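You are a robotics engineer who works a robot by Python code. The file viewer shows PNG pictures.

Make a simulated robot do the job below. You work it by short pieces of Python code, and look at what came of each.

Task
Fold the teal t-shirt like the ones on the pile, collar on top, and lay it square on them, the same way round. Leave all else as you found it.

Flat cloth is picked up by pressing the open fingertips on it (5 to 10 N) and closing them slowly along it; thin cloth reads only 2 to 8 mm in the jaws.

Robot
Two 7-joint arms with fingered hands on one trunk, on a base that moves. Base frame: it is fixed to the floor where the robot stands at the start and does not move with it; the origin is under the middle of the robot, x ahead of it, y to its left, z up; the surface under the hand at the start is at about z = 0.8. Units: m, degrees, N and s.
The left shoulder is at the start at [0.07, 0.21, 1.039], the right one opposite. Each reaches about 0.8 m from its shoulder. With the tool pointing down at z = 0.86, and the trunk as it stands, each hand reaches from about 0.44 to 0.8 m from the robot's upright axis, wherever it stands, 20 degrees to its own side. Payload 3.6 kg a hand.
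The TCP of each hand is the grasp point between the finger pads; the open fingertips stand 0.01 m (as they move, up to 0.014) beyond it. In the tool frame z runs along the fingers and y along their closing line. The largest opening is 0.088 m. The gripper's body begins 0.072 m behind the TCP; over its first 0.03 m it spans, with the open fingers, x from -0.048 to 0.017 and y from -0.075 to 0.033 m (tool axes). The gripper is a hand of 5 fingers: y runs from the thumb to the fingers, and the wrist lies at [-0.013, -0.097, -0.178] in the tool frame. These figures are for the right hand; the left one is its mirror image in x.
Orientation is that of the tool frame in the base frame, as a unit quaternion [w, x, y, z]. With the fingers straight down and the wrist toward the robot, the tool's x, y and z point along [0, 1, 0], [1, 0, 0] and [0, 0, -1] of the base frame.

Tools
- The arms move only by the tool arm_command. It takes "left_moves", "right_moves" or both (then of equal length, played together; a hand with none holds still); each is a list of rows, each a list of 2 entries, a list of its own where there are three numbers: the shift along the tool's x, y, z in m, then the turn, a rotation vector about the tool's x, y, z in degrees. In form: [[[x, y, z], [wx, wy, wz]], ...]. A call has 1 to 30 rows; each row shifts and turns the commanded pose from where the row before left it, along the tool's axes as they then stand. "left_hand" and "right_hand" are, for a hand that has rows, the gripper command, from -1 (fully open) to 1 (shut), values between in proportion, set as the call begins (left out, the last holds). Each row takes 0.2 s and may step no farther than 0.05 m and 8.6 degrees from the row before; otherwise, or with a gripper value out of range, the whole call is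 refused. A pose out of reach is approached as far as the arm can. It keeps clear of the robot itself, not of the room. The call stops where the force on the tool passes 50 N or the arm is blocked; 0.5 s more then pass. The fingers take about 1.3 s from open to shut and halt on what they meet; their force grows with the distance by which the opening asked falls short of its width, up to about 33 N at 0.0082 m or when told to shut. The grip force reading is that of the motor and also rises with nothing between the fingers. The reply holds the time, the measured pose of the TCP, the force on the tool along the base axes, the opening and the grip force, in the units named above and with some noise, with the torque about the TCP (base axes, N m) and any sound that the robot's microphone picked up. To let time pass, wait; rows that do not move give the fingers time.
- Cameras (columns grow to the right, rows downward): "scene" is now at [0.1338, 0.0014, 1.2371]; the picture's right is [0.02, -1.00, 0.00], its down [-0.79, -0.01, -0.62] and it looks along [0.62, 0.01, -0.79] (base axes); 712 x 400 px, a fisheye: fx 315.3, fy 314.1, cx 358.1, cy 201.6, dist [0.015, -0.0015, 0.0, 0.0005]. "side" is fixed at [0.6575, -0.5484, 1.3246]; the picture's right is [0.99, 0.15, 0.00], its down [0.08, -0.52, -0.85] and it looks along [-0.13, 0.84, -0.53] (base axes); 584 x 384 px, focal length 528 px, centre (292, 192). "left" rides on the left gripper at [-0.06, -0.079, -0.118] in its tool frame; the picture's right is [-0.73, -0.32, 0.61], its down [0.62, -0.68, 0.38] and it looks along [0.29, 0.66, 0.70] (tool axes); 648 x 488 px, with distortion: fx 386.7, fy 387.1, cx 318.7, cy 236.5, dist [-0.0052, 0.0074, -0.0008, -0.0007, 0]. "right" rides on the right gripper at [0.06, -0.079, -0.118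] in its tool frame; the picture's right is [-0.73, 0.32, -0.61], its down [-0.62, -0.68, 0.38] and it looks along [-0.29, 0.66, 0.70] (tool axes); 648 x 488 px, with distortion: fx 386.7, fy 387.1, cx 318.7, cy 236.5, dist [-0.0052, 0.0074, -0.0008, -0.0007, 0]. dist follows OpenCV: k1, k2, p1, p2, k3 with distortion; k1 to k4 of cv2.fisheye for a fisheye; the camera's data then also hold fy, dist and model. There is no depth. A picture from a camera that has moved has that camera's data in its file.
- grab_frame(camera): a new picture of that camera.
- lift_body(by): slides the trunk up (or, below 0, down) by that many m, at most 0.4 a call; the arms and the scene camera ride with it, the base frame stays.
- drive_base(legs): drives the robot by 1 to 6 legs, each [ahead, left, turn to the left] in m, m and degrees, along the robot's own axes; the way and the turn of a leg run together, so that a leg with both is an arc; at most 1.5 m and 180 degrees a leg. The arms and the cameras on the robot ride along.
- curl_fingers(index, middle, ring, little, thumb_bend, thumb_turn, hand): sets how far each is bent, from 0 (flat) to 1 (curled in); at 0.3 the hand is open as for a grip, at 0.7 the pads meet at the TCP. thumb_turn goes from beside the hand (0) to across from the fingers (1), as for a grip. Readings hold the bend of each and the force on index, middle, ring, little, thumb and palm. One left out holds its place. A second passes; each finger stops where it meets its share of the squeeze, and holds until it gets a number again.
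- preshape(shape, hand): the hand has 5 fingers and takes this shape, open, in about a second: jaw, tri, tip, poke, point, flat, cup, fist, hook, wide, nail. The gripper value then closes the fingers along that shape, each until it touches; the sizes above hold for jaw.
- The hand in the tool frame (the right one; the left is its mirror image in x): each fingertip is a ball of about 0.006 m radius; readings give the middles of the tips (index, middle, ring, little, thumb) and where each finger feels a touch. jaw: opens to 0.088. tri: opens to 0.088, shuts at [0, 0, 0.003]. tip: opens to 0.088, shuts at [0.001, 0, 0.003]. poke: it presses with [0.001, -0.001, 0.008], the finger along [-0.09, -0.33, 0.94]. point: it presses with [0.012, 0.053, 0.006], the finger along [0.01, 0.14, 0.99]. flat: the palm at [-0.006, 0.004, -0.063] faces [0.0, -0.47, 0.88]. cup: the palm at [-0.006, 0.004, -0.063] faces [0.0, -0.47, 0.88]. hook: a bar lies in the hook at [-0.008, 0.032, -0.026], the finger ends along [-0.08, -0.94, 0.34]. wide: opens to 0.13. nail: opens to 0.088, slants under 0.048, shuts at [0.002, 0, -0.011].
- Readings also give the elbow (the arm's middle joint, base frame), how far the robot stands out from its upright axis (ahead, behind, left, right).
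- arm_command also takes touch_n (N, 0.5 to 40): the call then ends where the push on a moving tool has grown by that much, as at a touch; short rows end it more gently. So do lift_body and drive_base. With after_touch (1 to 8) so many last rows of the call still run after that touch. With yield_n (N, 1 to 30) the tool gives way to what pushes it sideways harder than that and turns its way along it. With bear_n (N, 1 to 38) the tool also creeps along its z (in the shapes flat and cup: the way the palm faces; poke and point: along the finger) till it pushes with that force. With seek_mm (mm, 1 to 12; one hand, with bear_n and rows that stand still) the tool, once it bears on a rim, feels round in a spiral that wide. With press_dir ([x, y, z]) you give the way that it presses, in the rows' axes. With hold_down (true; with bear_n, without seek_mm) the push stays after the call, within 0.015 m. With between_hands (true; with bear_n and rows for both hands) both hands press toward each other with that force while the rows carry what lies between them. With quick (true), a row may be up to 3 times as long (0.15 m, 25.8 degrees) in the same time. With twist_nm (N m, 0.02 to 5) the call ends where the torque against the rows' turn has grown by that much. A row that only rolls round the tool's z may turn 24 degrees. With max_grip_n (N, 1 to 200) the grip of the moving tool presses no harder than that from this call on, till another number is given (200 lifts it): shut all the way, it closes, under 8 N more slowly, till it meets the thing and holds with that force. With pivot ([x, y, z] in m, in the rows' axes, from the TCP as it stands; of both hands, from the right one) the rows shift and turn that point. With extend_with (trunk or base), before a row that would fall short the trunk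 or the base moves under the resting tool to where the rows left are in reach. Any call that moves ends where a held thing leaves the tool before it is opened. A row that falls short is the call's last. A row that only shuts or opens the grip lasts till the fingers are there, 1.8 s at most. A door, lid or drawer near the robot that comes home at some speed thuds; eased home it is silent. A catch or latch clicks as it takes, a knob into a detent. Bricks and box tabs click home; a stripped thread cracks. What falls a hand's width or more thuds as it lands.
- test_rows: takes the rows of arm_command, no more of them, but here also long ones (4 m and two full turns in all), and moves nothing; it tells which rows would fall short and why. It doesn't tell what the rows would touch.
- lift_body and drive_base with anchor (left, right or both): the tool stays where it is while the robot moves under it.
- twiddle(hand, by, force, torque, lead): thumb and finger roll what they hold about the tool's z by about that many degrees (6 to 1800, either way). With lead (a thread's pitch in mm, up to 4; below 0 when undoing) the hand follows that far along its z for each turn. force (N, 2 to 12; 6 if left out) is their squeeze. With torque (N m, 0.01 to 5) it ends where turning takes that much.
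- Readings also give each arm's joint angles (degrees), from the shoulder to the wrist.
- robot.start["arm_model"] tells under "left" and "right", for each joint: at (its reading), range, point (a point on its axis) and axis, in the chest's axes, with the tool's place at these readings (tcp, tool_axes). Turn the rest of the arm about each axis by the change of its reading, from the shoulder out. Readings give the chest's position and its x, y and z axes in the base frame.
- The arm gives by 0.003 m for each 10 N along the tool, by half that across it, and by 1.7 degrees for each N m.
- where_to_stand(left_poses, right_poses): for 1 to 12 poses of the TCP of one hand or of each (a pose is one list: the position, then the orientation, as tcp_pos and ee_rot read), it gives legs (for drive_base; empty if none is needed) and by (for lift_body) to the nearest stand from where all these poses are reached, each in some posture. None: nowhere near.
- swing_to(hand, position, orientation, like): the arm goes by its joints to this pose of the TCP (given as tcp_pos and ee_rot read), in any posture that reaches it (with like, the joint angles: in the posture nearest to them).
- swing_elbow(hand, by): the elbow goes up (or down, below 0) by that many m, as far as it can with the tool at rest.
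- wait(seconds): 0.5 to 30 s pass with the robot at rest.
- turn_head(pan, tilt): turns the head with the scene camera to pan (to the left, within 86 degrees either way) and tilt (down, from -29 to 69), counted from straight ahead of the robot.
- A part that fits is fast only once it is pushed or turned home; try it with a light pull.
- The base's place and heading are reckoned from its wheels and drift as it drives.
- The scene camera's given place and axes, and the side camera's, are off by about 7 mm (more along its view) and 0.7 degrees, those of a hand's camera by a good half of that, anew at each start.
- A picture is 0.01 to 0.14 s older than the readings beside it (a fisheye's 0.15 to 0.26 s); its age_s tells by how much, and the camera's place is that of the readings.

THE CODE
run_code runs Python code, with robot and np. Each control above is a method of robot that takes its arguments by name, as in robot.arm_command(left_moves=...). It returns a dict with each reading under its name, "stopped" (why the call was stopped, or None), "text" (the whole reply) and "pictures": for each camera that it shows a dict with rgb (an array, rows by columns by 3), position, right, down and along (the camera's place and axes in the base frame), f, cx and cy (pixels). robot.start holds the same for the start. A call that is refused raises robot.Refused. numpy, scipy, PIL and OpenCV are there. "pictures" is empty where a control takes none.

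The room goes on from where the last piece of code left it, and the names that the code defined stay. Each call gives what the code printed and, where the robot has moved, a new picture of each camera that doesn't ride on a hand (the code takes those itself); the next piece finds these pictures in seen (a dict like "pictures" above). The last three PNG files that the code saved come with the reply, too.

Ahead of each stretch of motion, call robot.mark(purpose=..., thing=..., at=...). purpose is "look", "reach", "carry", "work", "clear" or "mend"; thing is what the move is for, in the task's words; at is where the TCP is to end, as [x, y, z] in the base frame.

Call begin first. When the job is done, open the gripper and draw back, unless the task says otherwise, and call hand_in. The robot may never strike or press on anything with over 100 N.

Request:
begin()

```text
The code runs in /workdir/runs/start0.
clock: 0.0
left_tcp_pos: [0.5231, 0.2225, 1.0083]
left_ee_rot: [0.0, 0.707, 0.707, 0.0]
left_force: [0.0, 0.2, 0.0]
left_wrist_torque: [0.02, -0.01, 0.04]
left_opening: 0.0876
left_gripper_force: 0.0
left_shape: jaw
left_bend: [0.3, 0.3, 0.3, 0.3, 0.3, 0.97]
left_finger forces: [0.0, 0.0, 0.0, 0.1, 0.0, 0.0]
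left_fingertips: [[-0.0051, 0.0484, 0.0013], [0.009, 0.0499, 0.0028], [0.023, 0.0504, -0.0007], [0.036, 0.0477, -0.0152], [0.0004, -0.0498, 0.0008]]
left_joint angles: [113.9, 57.6, -91.6, 111.8, 78.6, -80.9, 55.3]
left_elbow: [0.24, 0.4543, 1.1142]
right_tcp_pos: [0.5062, -0.2009, 1.0264]
right_ee_rot: [-0.001, 0.707, 0.707, -0.001]
right_force: [-0.9, -0.4, 0.0]
right_wrist_torque: [-0.02, 0.0, -0.03]
right_opening: 0.0876
right_gripper_force: 0.1
right_shape: jaw
right_bend: [0.3, 0.3, 0.3, 0.3, 0.3, 0.97]
right_finger forces: [0.0, 0.0, 0.0, 0.1, 0.0, 0.0]
right_fingertips: [[0.0043, 0.0491, 0.0013], [-0.009, 0.05, 0.0029], [-0.0228, 0.0505, 0.0003], [-0.0368, 0.0485, -0.0161], [0.0006, -0.0504, 0.0003]]
right_joint angles: [121.9, 55.0, -97.0, 113.8, 82.6, -80.9, 59.6]
right_elbow: [0.24, -0.4447, 1.1434]
trunk travel left (down, up): [-0.575, 0.365]
robot x, y, heading: [0.0003, 0.0004, 0.2]
stands out: [0.587, 0.267, 0.519, 0.512]
chest position: [0.0038, -0.0008, 1.0389]
chest axes: [[1.0, 0.0, -0.0026], [0.0, 1.0, -0.0001], [0.0026, 0.0001, 1.0]]
head pan, tilt: [0.9, 51.6]
at 0 s; pictures: scene, side
```

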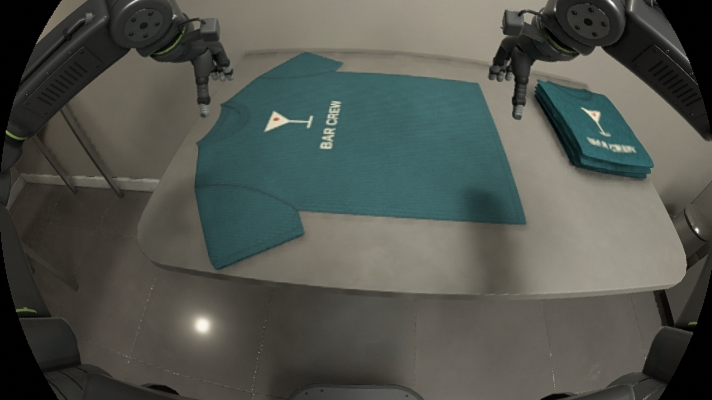

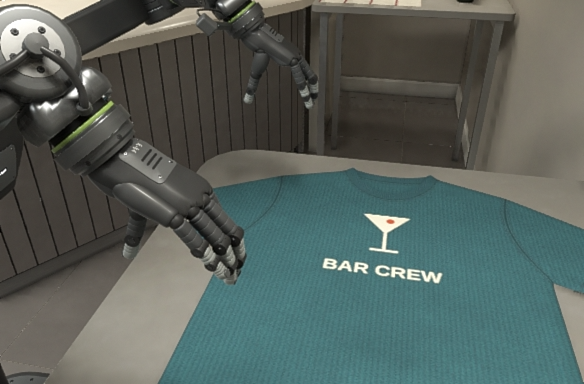

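```python
import numpy as np, cv2
from PIL import Image
print(robot.start.keys())
P={}
for c in ['scene','side','left','right']:
    r=robot.grab_frame(camera=c)
    P[c]=r['pictures'][c]
    print(c,{k:v for k,v in P[c].items() if k!='rgb'})
def save(img,name,s=1):
    im=Image.fromarray(img)
    if s!=1: im=im.resize((int(im.width*s),int(im.height*s)),Image.LANCZOS)
    im.save(name)
save(P['scene']['rgb'],'scene.png',2.5)
save(P['left']['rgb'],'left.png',1.5)
save(P['right']['rgb'],'right.png',1.5)
print(robot.start['arm_model'])
```

```text
dict_keys(['stopped', 'text', 'clock', 'left_tcp_pos', 'left_ee_rot', 'left_force', 'left_wrist_torque', 'left_opening', 'left_gripper_force', 'left_shape', 'left_bend', 'left_finger forces', 'left_fingertips', 'left_joint angles', 'left_elbow', 'right_tcp_pos', 'right_ee_rot', 'right_force', 'right_wrist_torque', 'right_opening', 'right_gripper_force', 'right_shape', 'right_bend', 'right_finger forces', 'right_fingertips', 'right_joint angles', 'right_elbow', 'trunk travel left (down, up)', 'robot x, y, heading', 'stands out', 'chest position', 'chest axes', 'head pan, tilt', 'pictures', 'arm_model'])
scene {'position': array([0.1338, 0.0014, 1.2371]), 'right': array([ 0.0157, -0.9999,  0.    ]), 'down': array([-0.7854, -0.0124, -0.6188]), 'along': array([ 0.6187,  0.0097, -0.7855]), 'f': 315.3, 'cx': 358.1, 'cy': 201.6, 'fy': 314.1, 'dist': array([ 0.015 , -0.0015,  0.    ,  0.0005]), 'model': 'fisheye', 'age_s': 0.194}
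side {'position': array([ 0.6575, -0.5484,  1.3246]), 'right': array([0.9887, 0.1497, 0.    ]), 'down': array([ 0.0791, -0.5221, -0.8492]), 'along': array([-0.1271,  0.8396, -0.5281]), 'f': 527.5, 'cx': 292.0, 'cy': 192.0, 'age_s': 0.077}
left {'position': array([0.4422, 0.1621, 1.124 ]), 'right': array([-0.3239, -0.7268, -0.6057]), 'down': array([-0.682 ,  0.623 , -0.3829]), 'along': array([ 0.6556,  0.2891, -0.6975]), 'f': 386.7, 'cx': 318.7, 'cy': 236.5, 'fy': 387.1, 'dist': array([-0.0052,  0.0074, -0.0008, -0.0007,  0.    ]), 'model': 'radial', 'age_s': 0.047}
right {'position': array([ 0.4278, -0.1398,  1.145 ]), 'right': array([ 0.3234, -0.7261,  0.6069]), 'down': array([-0.6818, -0.6235, -0.3827]), 'along': array([ 0.6562, -0.29  , -0.6966]), 'f': 386.7, 'cx': 318.7, 'cy': 236.5, 'fy': 387.1, 'dist': array([-0.0052,  0.0074, -0.0008, -0.0007,  0.    ]), 'model': 'radial', 'age_s': 0.043}
{'left': {'at': [113.86, 57.59, -91.56, 111.82, 78.59, -80.92, 55.26], 'range': [[-66.0, 170.0], [-23.0, 147.0], [-147.0, 147.0], [2.0, 144.0], [-164.0, 164.0], [-81.0, 81.0], [-172.0, 172.0]], 'point': [[0.0673, 0.1423, 0.0003], [0.0673, 0.2102, 0.0003], [0.1123, 0.2879, 0.0204], [0.2402, 0.4536, 0.0765], [0.3126, 0.395, 0.1059], [0.4203, 0.2344, 0.1483], [0.4536, 0.2344, 0.1045]], 'axis': [[0.0, -1.0, -0.0001], [-0.4069, -0.0001, 0.9135], [-0.4895, -0.8443, -0.2181], [0.3857, 0.0147, -0.9225], [-0.544, 0.8112, -0.2145], [-0.6542, -0.5701, -0.497], [-0.6047, -0.0004, 0.7964]], 'slides': [False, False, False, False, False, False, False], 'tcp': [0.5178, 0.2219, -0.0291], 'tool_axes': [[-0.0006, 1.0, 0.0001], [1.0, 0.0006, 0.0036], [0.0036, 0.0001, -1.0]]}, 'right': {'at': [121.89, 55.03, -97.02, 113.85, 82.63, -80.93, 59.59], 'range': [[-66.0, 170.0], [-23.0, 147.0], [-147.0, 147.0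], [2.0, 144.0], [-164.0, 164.0], [-81.0, 81.0], [-172.0, 172.0]], 'point': [[0.0673, -0.1424, 0.0003], [0.0673, -0.2104, 0.0003], [0.112, -0.2858, 0.0283], [0.2383, -0.4452, 0.1031], [0.3061, -0.381, 0.1316], [0.4038, -0.2123, 0.1666], [0.4371, -0.2123, 0.1228]], 'axis': [[0.0, -1.0, -0.0001], [0.5306, 0.0001, -0.8476], [0.4858, -0.8195, 0.304], [-0.4416, 0.07, 0.8945], [0.4934, 0.8516, 0.177], [0.6865, -0.5062, 0.5219], [0.6052, -0.0001, -0.7961]], 'slides': [False, False, False, False, False, False, False], 'tcp': [0.5014, -0.1997, -0.0108], 'tool_axes': [[0.0002, 1.0, 0.0], [1.0, -0.0002, 0.0042], [0.0042, 0.0, -1.0]]}}
at 0 s; pictures: scene.png, left.png, right.png
```

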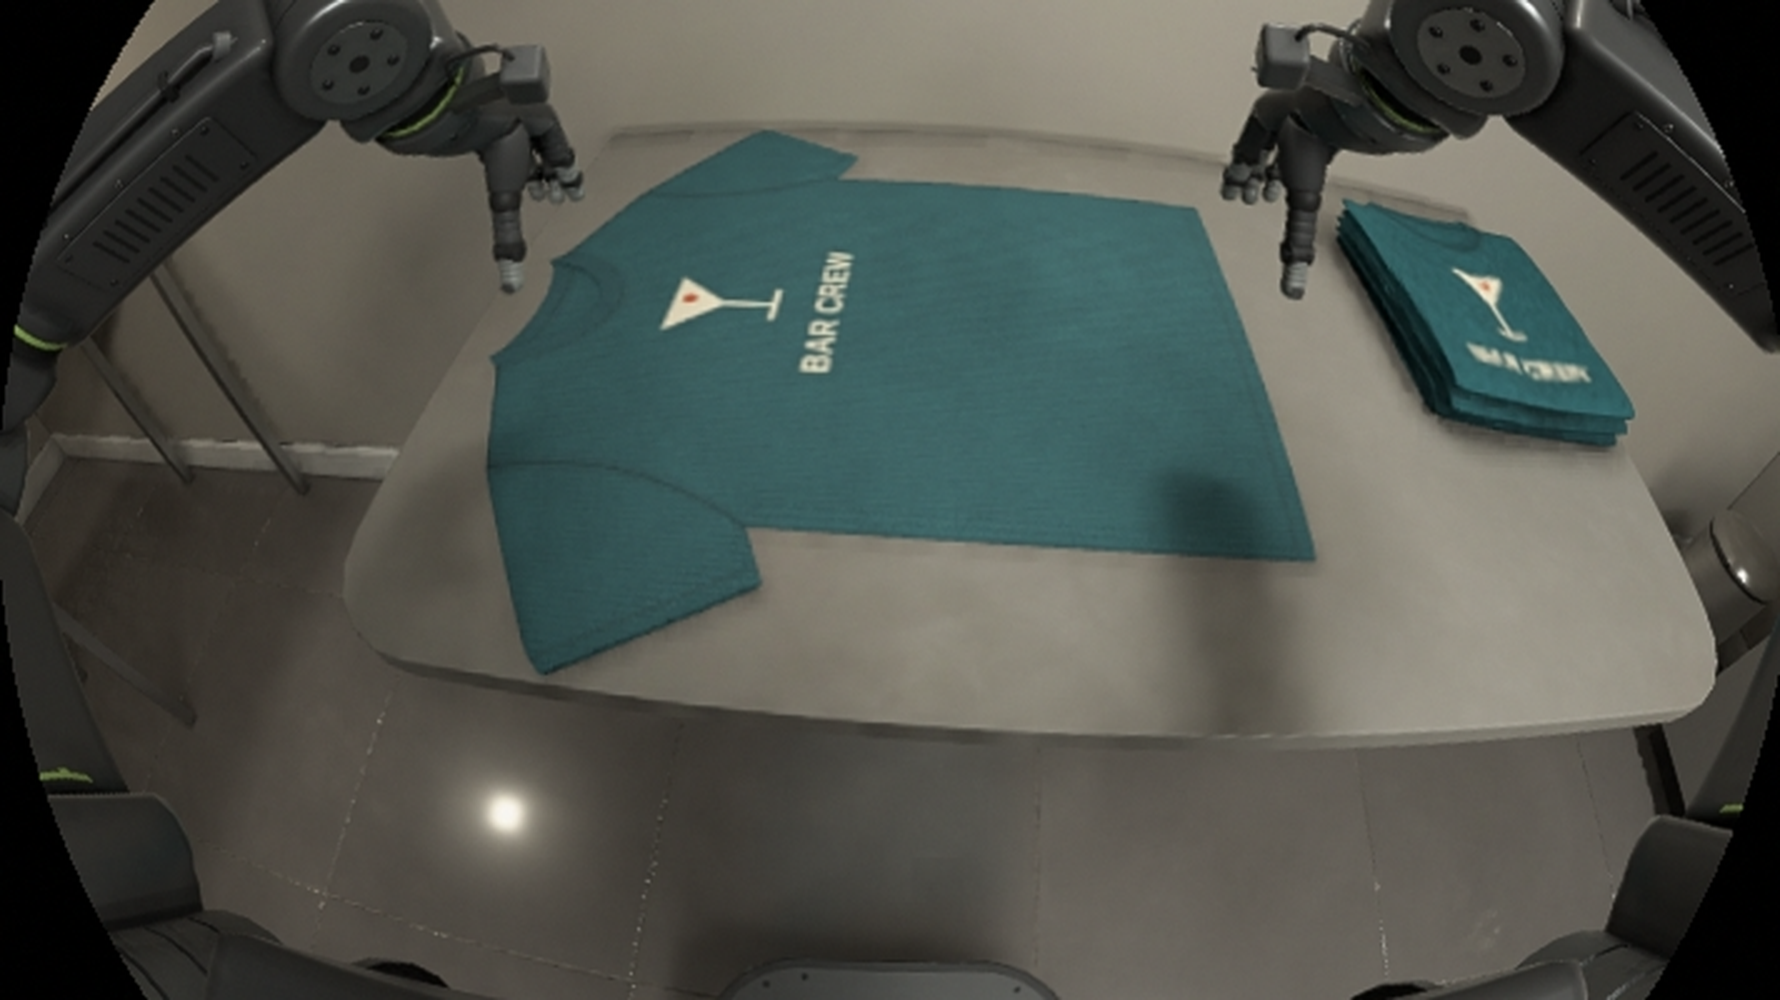

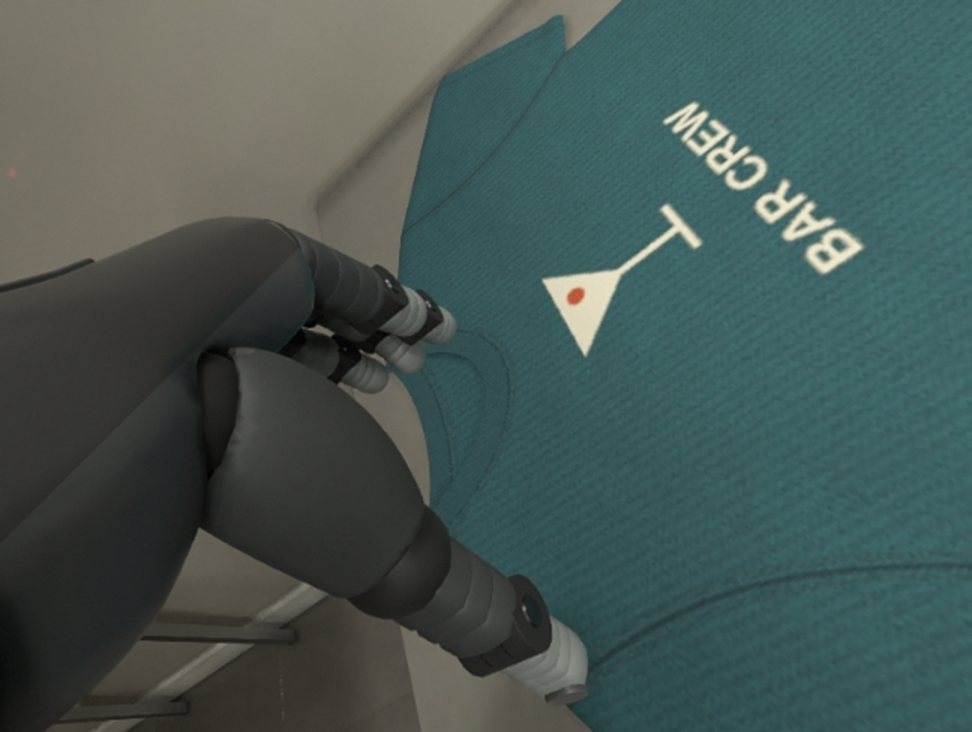

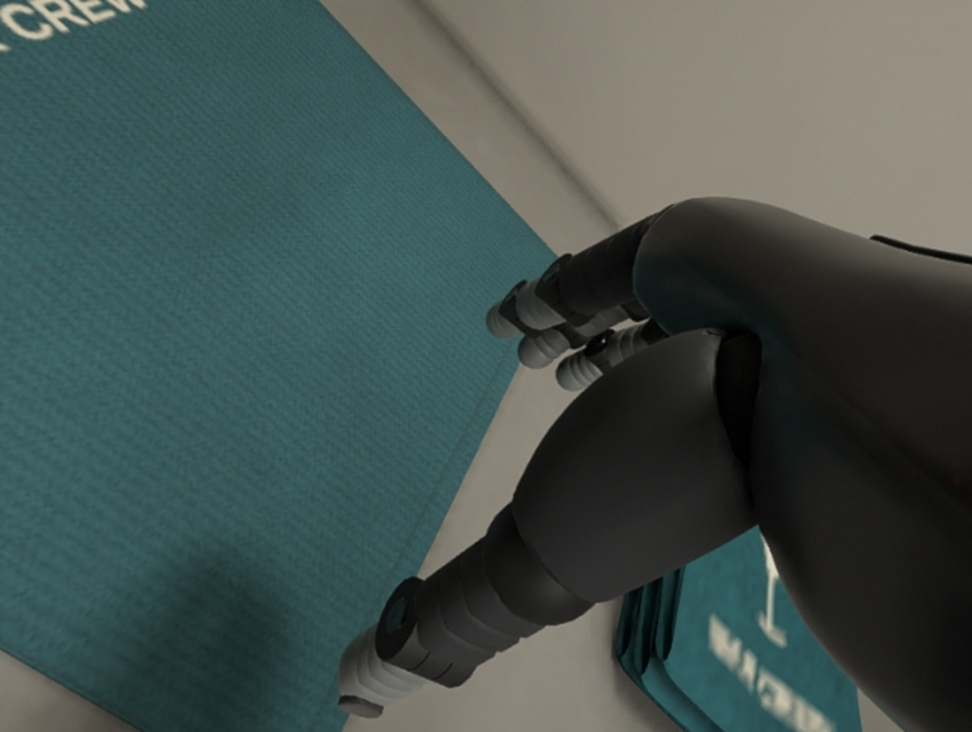

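```python
from PIL import ImageDraw
from scipy.spatial.transform import Rotation as Rot
def proj(c,X):
    X=np.asarray(X,float); d=X-c['position']
    x=d@c['right']; y=d@c['down']; z=d@c['along']
    fy=c.get('fy',c['f']); m=c.get('model',None)
    if m=='fisheye':
        r=np.hypot(x,y); th=np.arctan2(r,z); k=c['dist']
        td=th*(1+k[0]*th**2+k[1]*th**4+k[2]*th**6+k[3]*th**8)
        s=td/np.maximum(r,1e-9); u=x*s; v=y*s
    else:
        z=np.where(z>1e-3,z,1e-3); u=x/z; v=y/z
        if m=='radial':
            k1,k2,p1,p2,k3=c['dist']; r2=u*u+v*v; g=1+k1*r2+k2*r2*r2+k3*r2**3
            u,v=u*g+2*p1*u*v+p2*(r2+2*u*u), v*g+p1*(r2+2*v*v)+2*p2*u*v
    return np.stack([c['cx']+c['f']*u,c['cy']+fy*v],-1)
def ray(c,px):
    fy=c.get('fy',c['f']); m=c.get('model',None)
    u=(px[0]-c['cx'])/c['f']; v=(px[1]-c['cy'])/fy
    if m=='fisheye':
        td=np.hypot(u,v); th=td; k=c['dist']
        for _ in range(20): th=td/(1+k[0]*th**2+k[1]*th**4+k[2]*th**6+k[3]*th**8)
        d=np.array([np.sin(th)*u/max(td,1e-9),np.sin(th)*v/max(td,1e-9),np.cos(th)])
    else:
        if m=='radial':
            K=np.array([[c['f'],0,c['cx']],[0,fy,c['cy']],[0,0,1]])
            u,v=cv2.undistortPoints(np.array([[px]],float),K,np.array(c['dist']))[0,0]
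        d=np.array([u,v,1.]); d/=np.linalg.norm(d)
    return d[0]*c['right']+d[1]*c['down']+d[2]*c['along']
def onz(c,px,z):
    d=ray(c,px); return c['position']+d*(z-c['position'][2])/d[2]
def tri(obs):
    A=np.zeros((3,3)); b=np.zeros(3)
    for c,px in obs:
        d=ray(c,px); M=np.eye(3)-np.outer(d,d); A+=M; b+=M@c['position']
    X=np.linalg.solve(A,b)
    return X,[np.round(proj(c,X)-px,1) for c,px in obs]
def top(c,z,name,xr=(0.2,1.15),yr=(-0.9,0.55),res=0.001,grid=0.1,pts=None):
    xs=np.arange(xr[1],xr[0],-res); ys=np.arange(yr[1],yr[0],-res)
    X,Y=np.meshgrid(xs,ys,indexing='ij')
    p=proj(c,np.stack([X,Y,np.full_like(X,z)],-1)).astype(np.float32)
    img=cv2.remap(c['rgb'],p[...,0],p[...,1],cv2.INTER_CUBIC)
    im=Image.fromarray(img); d=ImageDraw.Draw(im,'RGBA')
    if grid:
        for x in np.arange(np.ceil(xr[0]/grid)*grid,xr[1],grid):
            r=(xr[1]-x)/res; d.line([(0,r),(im.width,r)],fill=(255,255,0,70)); d.text((2,r),'%.2f'%x,fill=(255,255,0,255))
        for y in np.arange(np.ceil(yr[0]/grid)*grid,yr[1],grid):
            r=(yr[1]-y)/res; d.line([(r,0),(r,im.height)],fill=(255,255,0,70)); d.text((r+2,2),'%.2f'%y,fill=(255,255,0,255))
    if pts is not None:
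        for q in pts:
            u=(yr[1]-q[1])/res; v=(xr[1]-q[0])/res; d.ellipse([u-3,v-3,u+3,v+3],outline=(255,0,0,255))
    if name: im.save(name)
    return img
def reddot(c,guess,w=8):
    im=c['rgb'].astype(float); x0,y0=int(guess[0]),int(guess[1])
    s=im[y0-w:y0+w+1,x0-w:x0+w+1]; m=np.clip(s[...,0]-s[...,1]-25,0,None)
    yy,xx=np.mgrid[y0-w:y0+w+1,x0-w:x0+w+1]
    return np.array([(m*xx).sum()/m.sum(),(m*yy).sum()/m.sum()])
o=[(P['scene'],reddot(P['scene'],(276,119))),(P['side'],reddot(P['side'],(390,221))),(P['left'],reddot(P['left'],(383,197),12))]
print([x[1] for x in o]); print(tri(o), tri(o[:2]), tri(o[1:]), tri(o[::2]))
top(P['scene'],0.80,'t_scene.png')
top(P['side'],0.80,'t_side.png')
top(P['right'],0.80,'t_right.png')
```

```text
[array([275.63492063, 118.78483245]), array([389.99569231, 221.13353846]), array([383.40490136, 196.98751541])]
(array([0.71375032, 0.20263233, 0.81073096]), [array([-0.7, -0.9]), array([ 1.1, -0.4]), array([3.8, 1.6])]) (array([0.71166292, 0.20091305, 0.81024893]), [array([-0.1, -0.2]), array([-0.2,  0.3])]) (array([0.71400843, 0.20324981, 0.8120106 ]), [array([ 1.3, -1.2]), array([2.6, 1.3])]) (array([0.73017058, 0.20687108, 0.79682029]), [array([ 0. , -0.3]), array([0.3, 0.6])])
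at 0 s; pictures: t_scene.png, t_side.png, t_right.png
```

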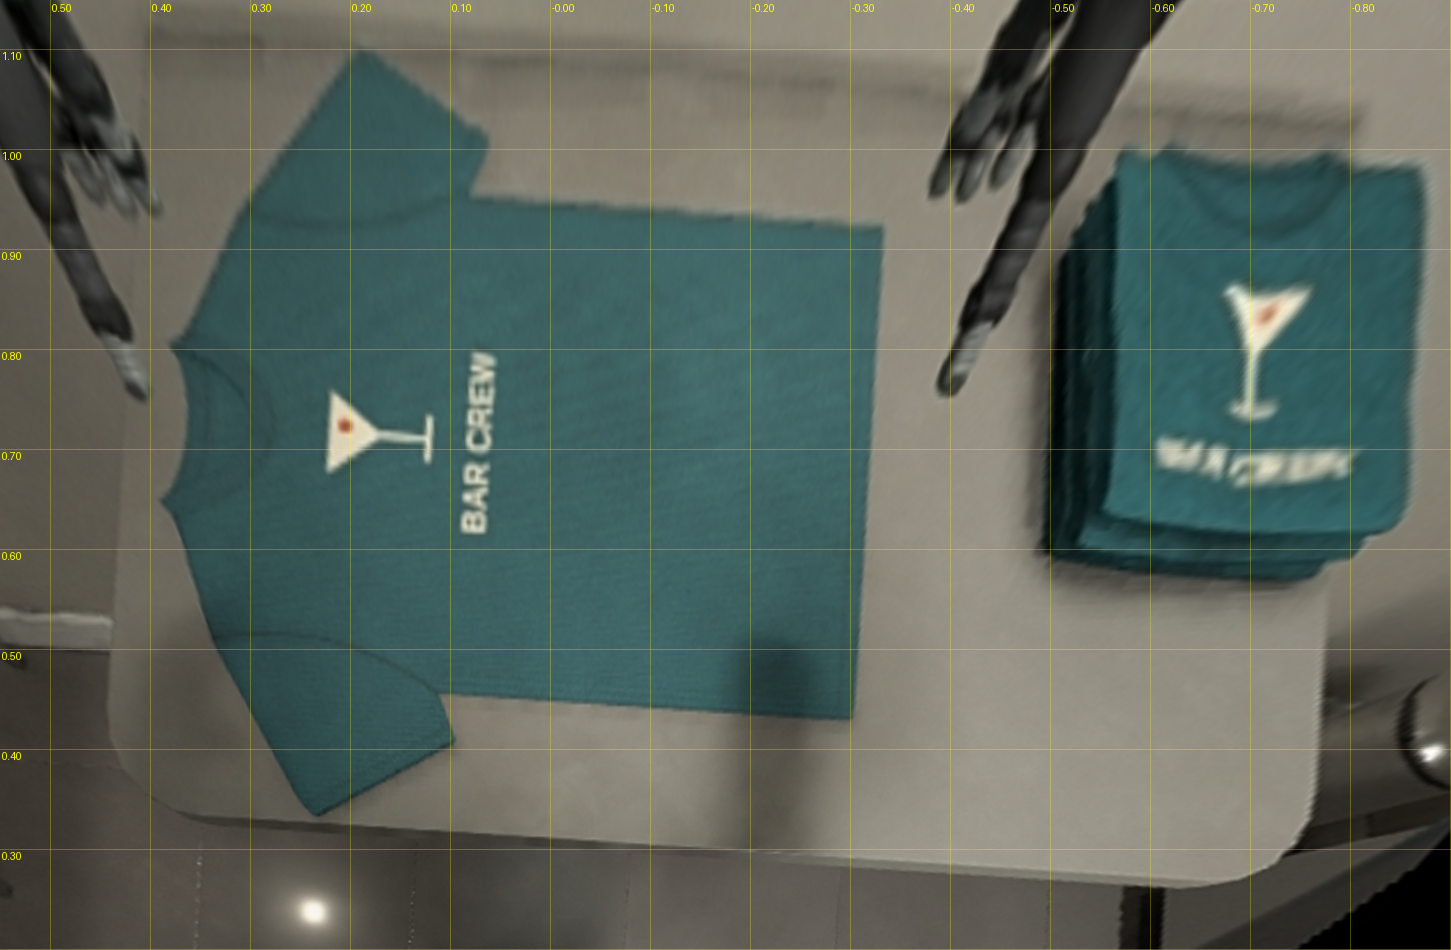

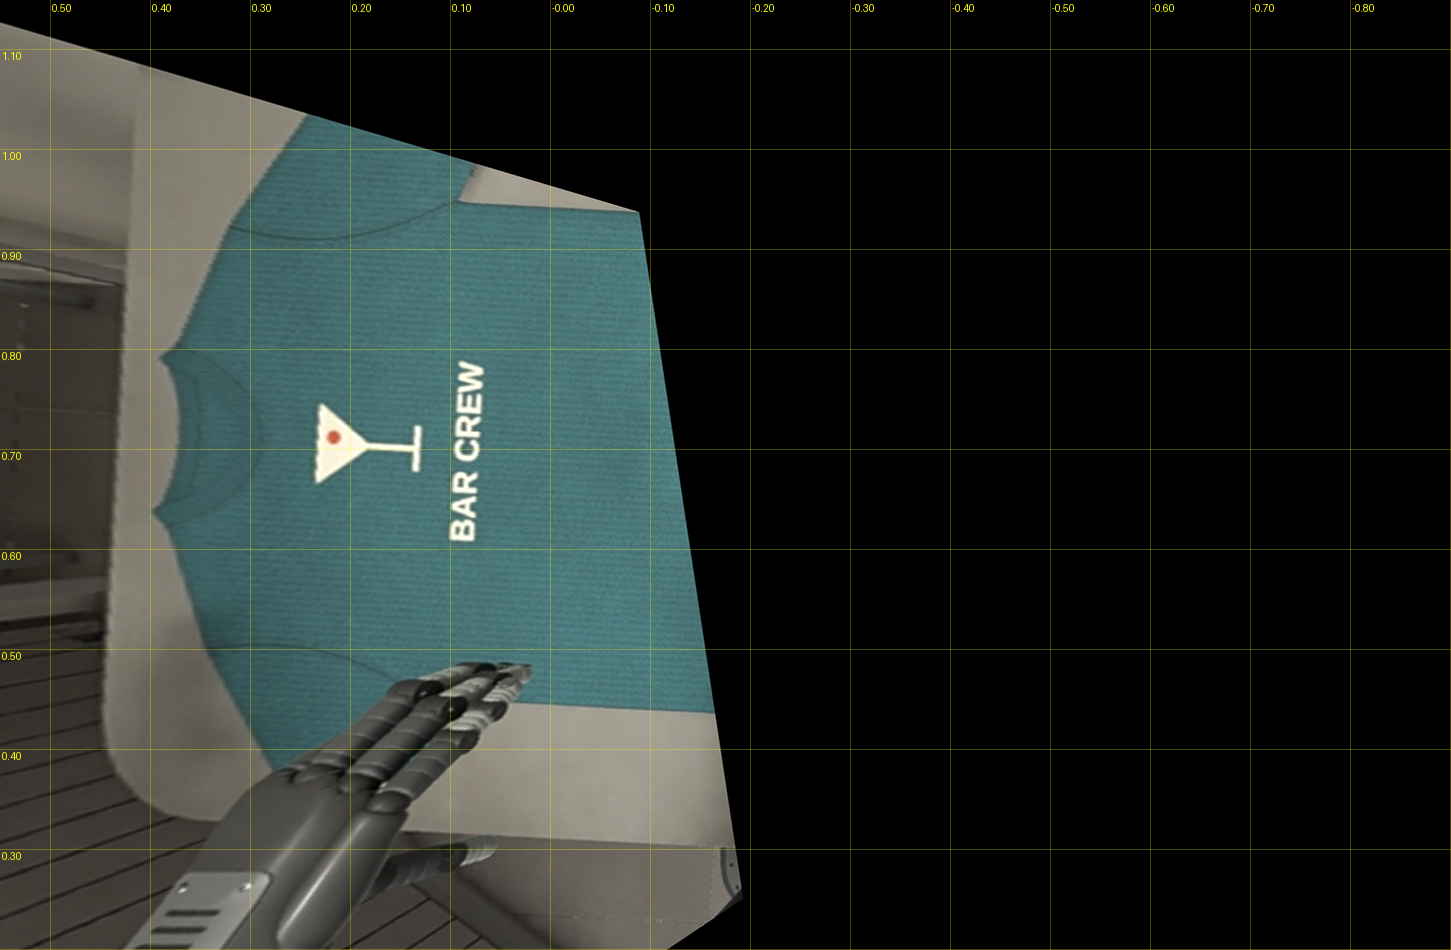

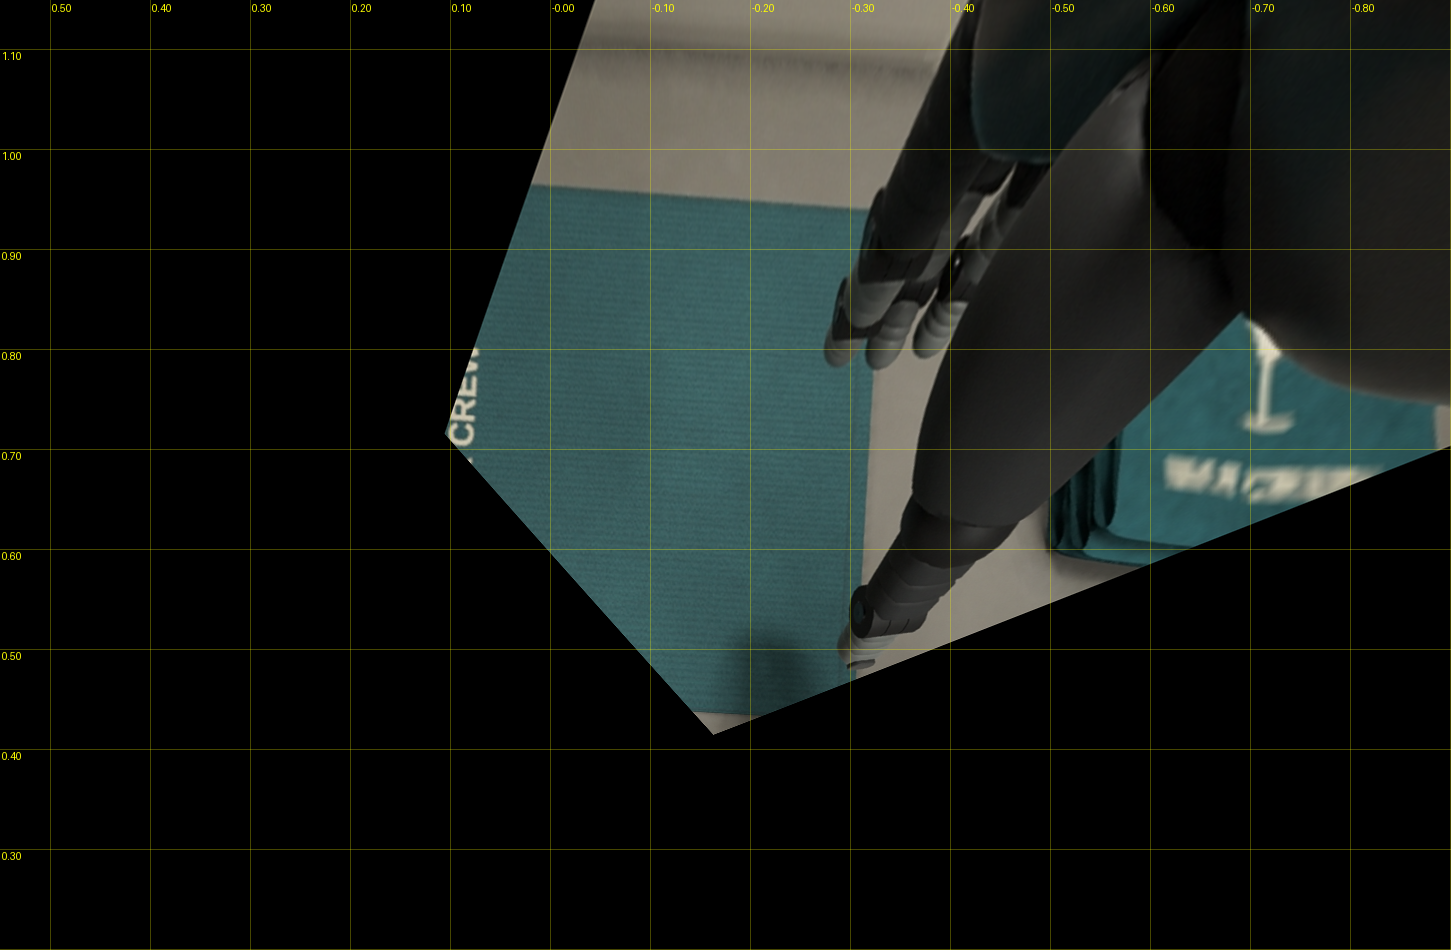

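```python
def multi(cam,n=8):
    ims=[robot.grab_frame(camera=cam)['pictures'][cam] for _ in range(n)]
    c=dict(ims[-1]); c['rgb']=np.mean([i['rgb'].astype(float) for i in ims],0).round().astype(np.uint8); return c
S0=multi('scene',6); R0=multi('right',4)
def crop(c,box,name,s=6,gamma=0.7):
    x0,y0,x1,y1=box; im=c['rgb'][y0:y1,x0:x1].astype(float)/255
    im=(np.clip(im**gamma*1.1,0,1)*255).astype(np.uint8); save(im,name,s)
crop(S0,(520,65,670,195),'pile_s.png',8)
crop(R0,(390,340,600,488),'pile_r.png',6)
top(S0,0.85,'t_pile.png',xr=(0.45,1.0),yr=(-0.85,-0.35),res=0.0005,grid=0.05)
print(robot.grab_frame(camera='side')['text'])
```

```text
taken
at 0 s; pictures: pile_s.png, pile_r.png, t_pile.png
```

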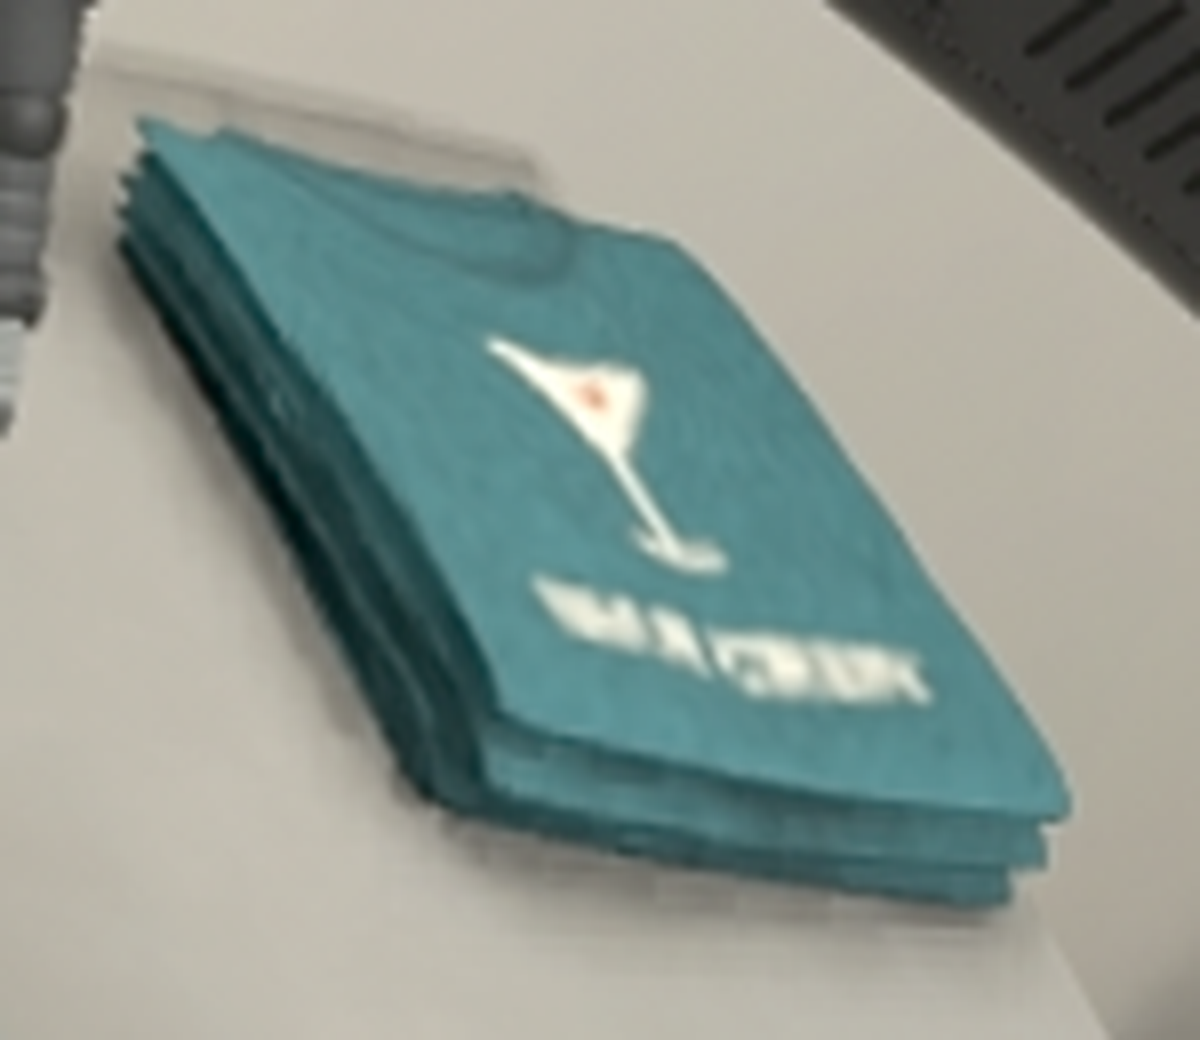

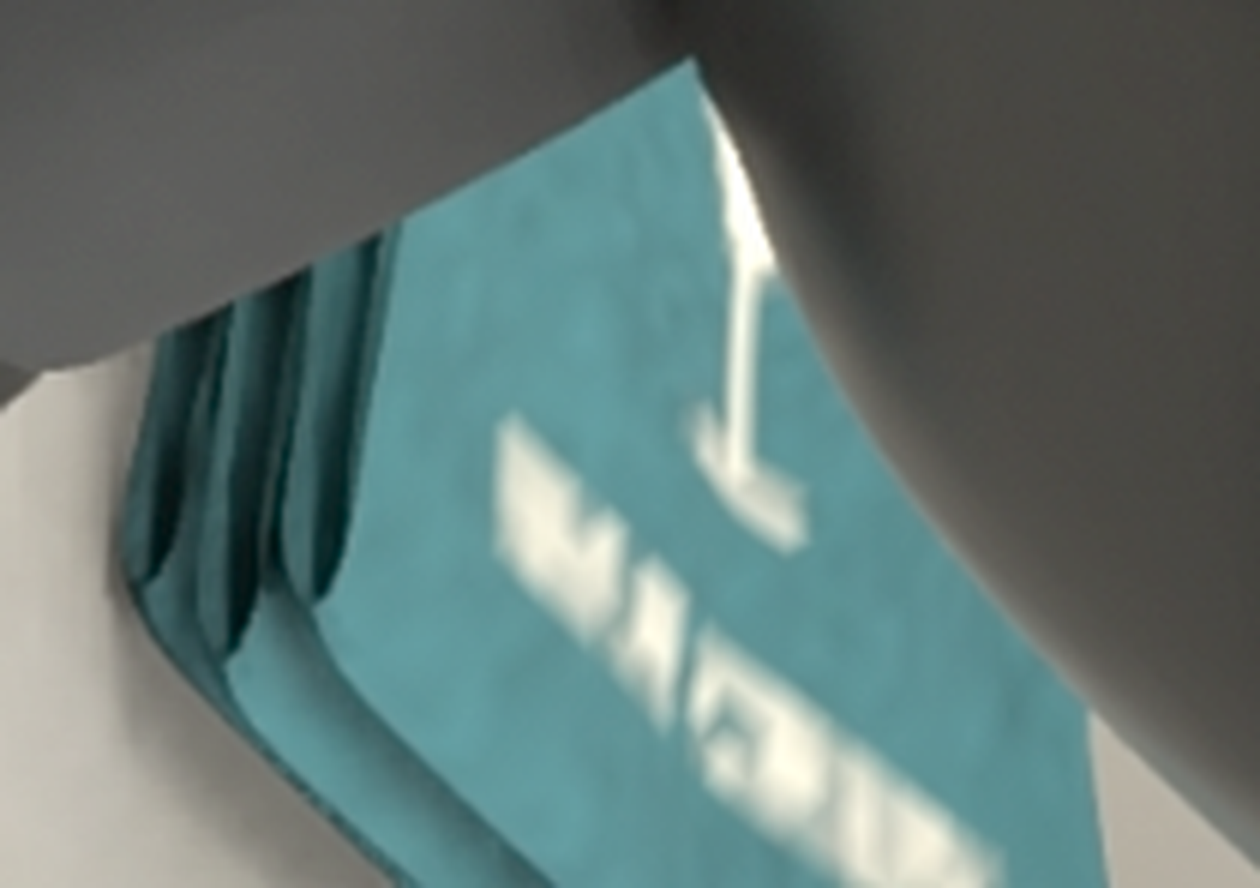

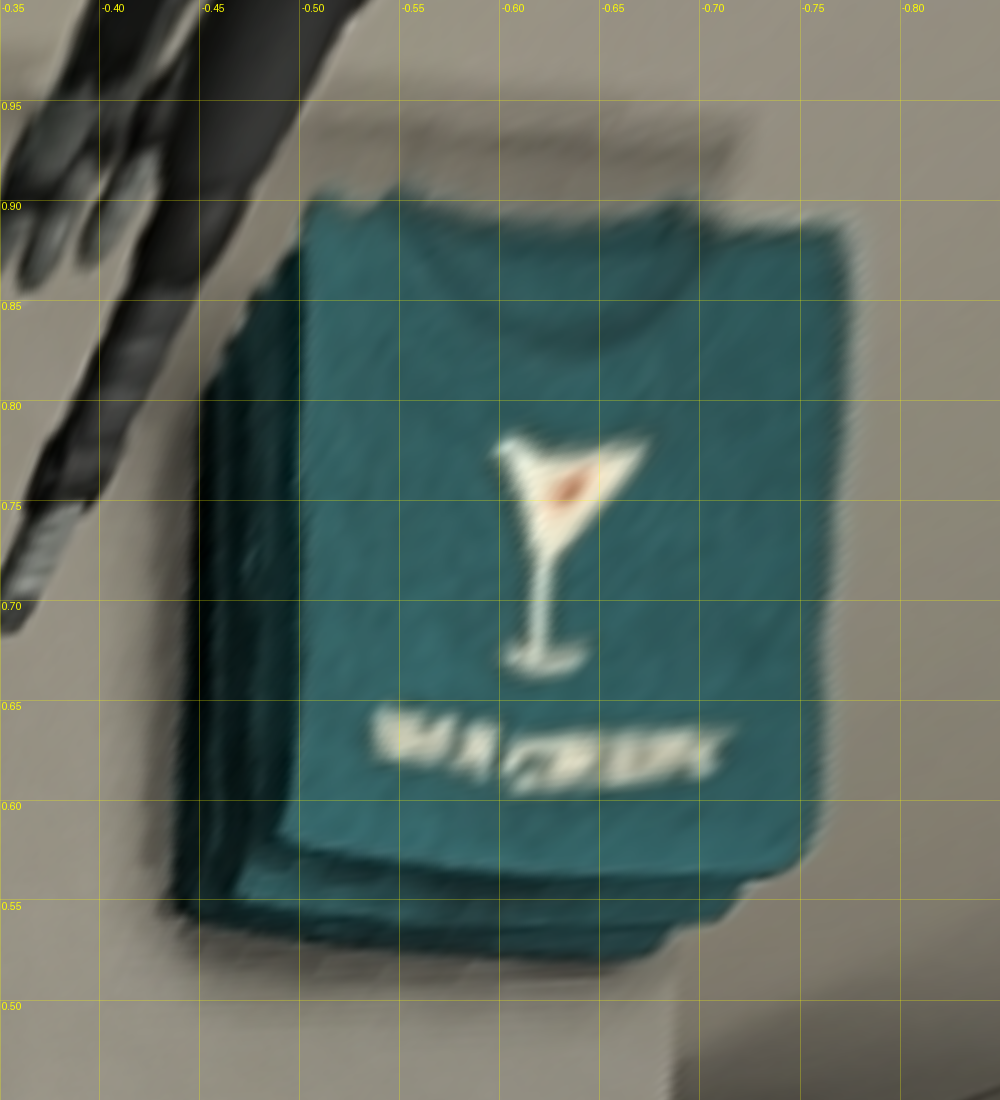

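```python
def teal(img):
    f=img.astype(float); return ((f[...,1]-f[...,0])>0.16*(f[...,1]+8))&((f[...,2]-f[...,0])>0.12*(f[...,1]+8))
def outline(c,z,xr=(0.2,1.15),yr=(-0.45,0.55),eps=6):
    img=top(c,z,None,xr=xr,yr=yr,grid=0)
    m=cv2.morphologyEx(teal(img).astype(np.uint8),cv2.MORPH_OPEN,np.ones((3,3)))
    cs,_=cv2.findContours(m,cv2.RETR_EXTERNAL,cv2.CHAIN_APPROX_NONE); cc=max(cs,key=cv2.contourArea)
    ap=cv2.approxPolyDP(cc,eps,True)[:,0]
    return np.stack([xr[1]-ap[:,1]*0.001,yr[1]-ap[:,0]*0.001],1)
np.set_printoptions(precision=3,suppress=True,linewidth=160)
for cam,c in [('scene',S0),('side',P['side']),('left',P['left']),('right',R0)]:
    print(cam, outline(c,0.81,eps=4).tolist().__repr__() if 0 else np.round(outline(c,0.81,eps=4),3).tolist())
# pile features in two views
def pp(box,s,p): return np.array([box[0]+(p[0]+.5)/s-.5, box[1]+(p[1]+.5)/s-.5])
bs=(520,65); br=(390,340)
for name,a,b in [('foot',(678,552),(738,478)),('B top',(533,578),(513,412)),('corner',(503,712),(320,603)),('low corner',(425,795),(135,590))]:
    print(name,tri([(S0,pp(bs,8,a)),(R0,pp(br,6,b))]))
top(S0,0.0,'t_floor.png',xr=(-0.3,1.2),yr=(-1.6,1.6),res=0.002,grid=0.2)
crop(S0,(560,180,712,400),'legs.png',5,gamma=0.5)
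```

```text
scene [[1.074, 0.185], [1.06, 0.201], [0.925, 0.297], [0.805, 0.352], [0.789, 0.368], [0.745, 0.354], [0.703, 0.353], [0.656, 0.365], [0.636, 0.378], [0.61, 0.362], [0.492, 0.325], [0.343, 0.243], [0.331, 0.225], [0.4, 0.097], [0.45, 0.107], [0.426, -0.293], [0.903, -0.323], [0.934, 0.073], [0.947, 0.077], [0.975, 0.065], [0.993, 0.065], [1.072, 0.171]]
side [[1.029, 0.227], [0.914, 0.306], [0.807, 0.351], [0.79, 0.369], [0.756, 0.354], [0.717, 0.351], [0.672, 0.358], [0.641, 0.377], [0.602, 0.355], [0.497, 0.323], [0.386, 0.261], [0.423, 0.193], [0.471, 0.14], [0.491, 0.072], [0.488, 0.01], [0.478, 0.007], [0.453, 0.024], [0.442, -0.171], [0.932, -0.098], [0.942, 0.076], [0.947, 0.08], [0.982, 0.067]]
left [[1.098, 0.189], [1.074, 0.214], [0.953, 0.298], [0.88, 0.335], [0.837, 0.312], [0.815, 0.31], [0.797, 0.299], [0.778, 0.299], [0.772, 0.314], [0.793, 0.335], [0.776, 0.336], [0.77, 0.35], [0.801, 0.378], [0.748, 0.361], [0.697, 0.363], [0.65, 0.377], [0.615, 0.363], [0.581, 0.341], [0.571, 0.326], [0.547, 0.322], [0.525, 0.309], [0.502, 0.318], [0.501, 0.331], [0.486, 0.324], [0.43, 0.178], [0.702, -0.064], [0.949, 0.022], [0.954, 0.081], [1.005, 0.062], [1.013, 0.064], [1.092, 0.172]]
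right [[0.949, 0.016], [0.797, 0.069], [0.788, 0.064], [0.768, 0.07], [0.738, 0.067], [0.731, 0.076], [0.725, 0.068], [0.705, 0.069], [0.693, 0.085], [0.684, 0.071], [0.672, 0.067], [0.439, -0.142], [0.435, -0.212], [0.469, -0.299], [0.478, -0.3], [0.48, -0.292], [0.499, -0.282], [0.56, -0.305], [0.773, -0.317], [0.8, -0.312], [0.774, -0.289], [0.779, -0.274], [0.795, -0.271], [0.82, -0.284], [0.85, -0.286], [0.893, -0.316], [0.922, -0.315]]
foot (array([ 0.692, -0.645,  0.838]), [array([ 0.7, -0.7]), array([-2.2, -0.1])])
B top (array([ 0.664, -0.559,  0.839]), [array([ 1. , -0.7]), array([-2.7, -0.4])])
corner (array([ 0.605, -0.515,  0.833]), [array([ 0.9, -0.5]), array([-2.3, -0.6])])
low corner (array([ 0.602, -0.501,  0.799]), [array([ 0.9, -0.4]), array([-2. , -0.7])])
at 0 s; pictures: t_floor.png, legs.png
```

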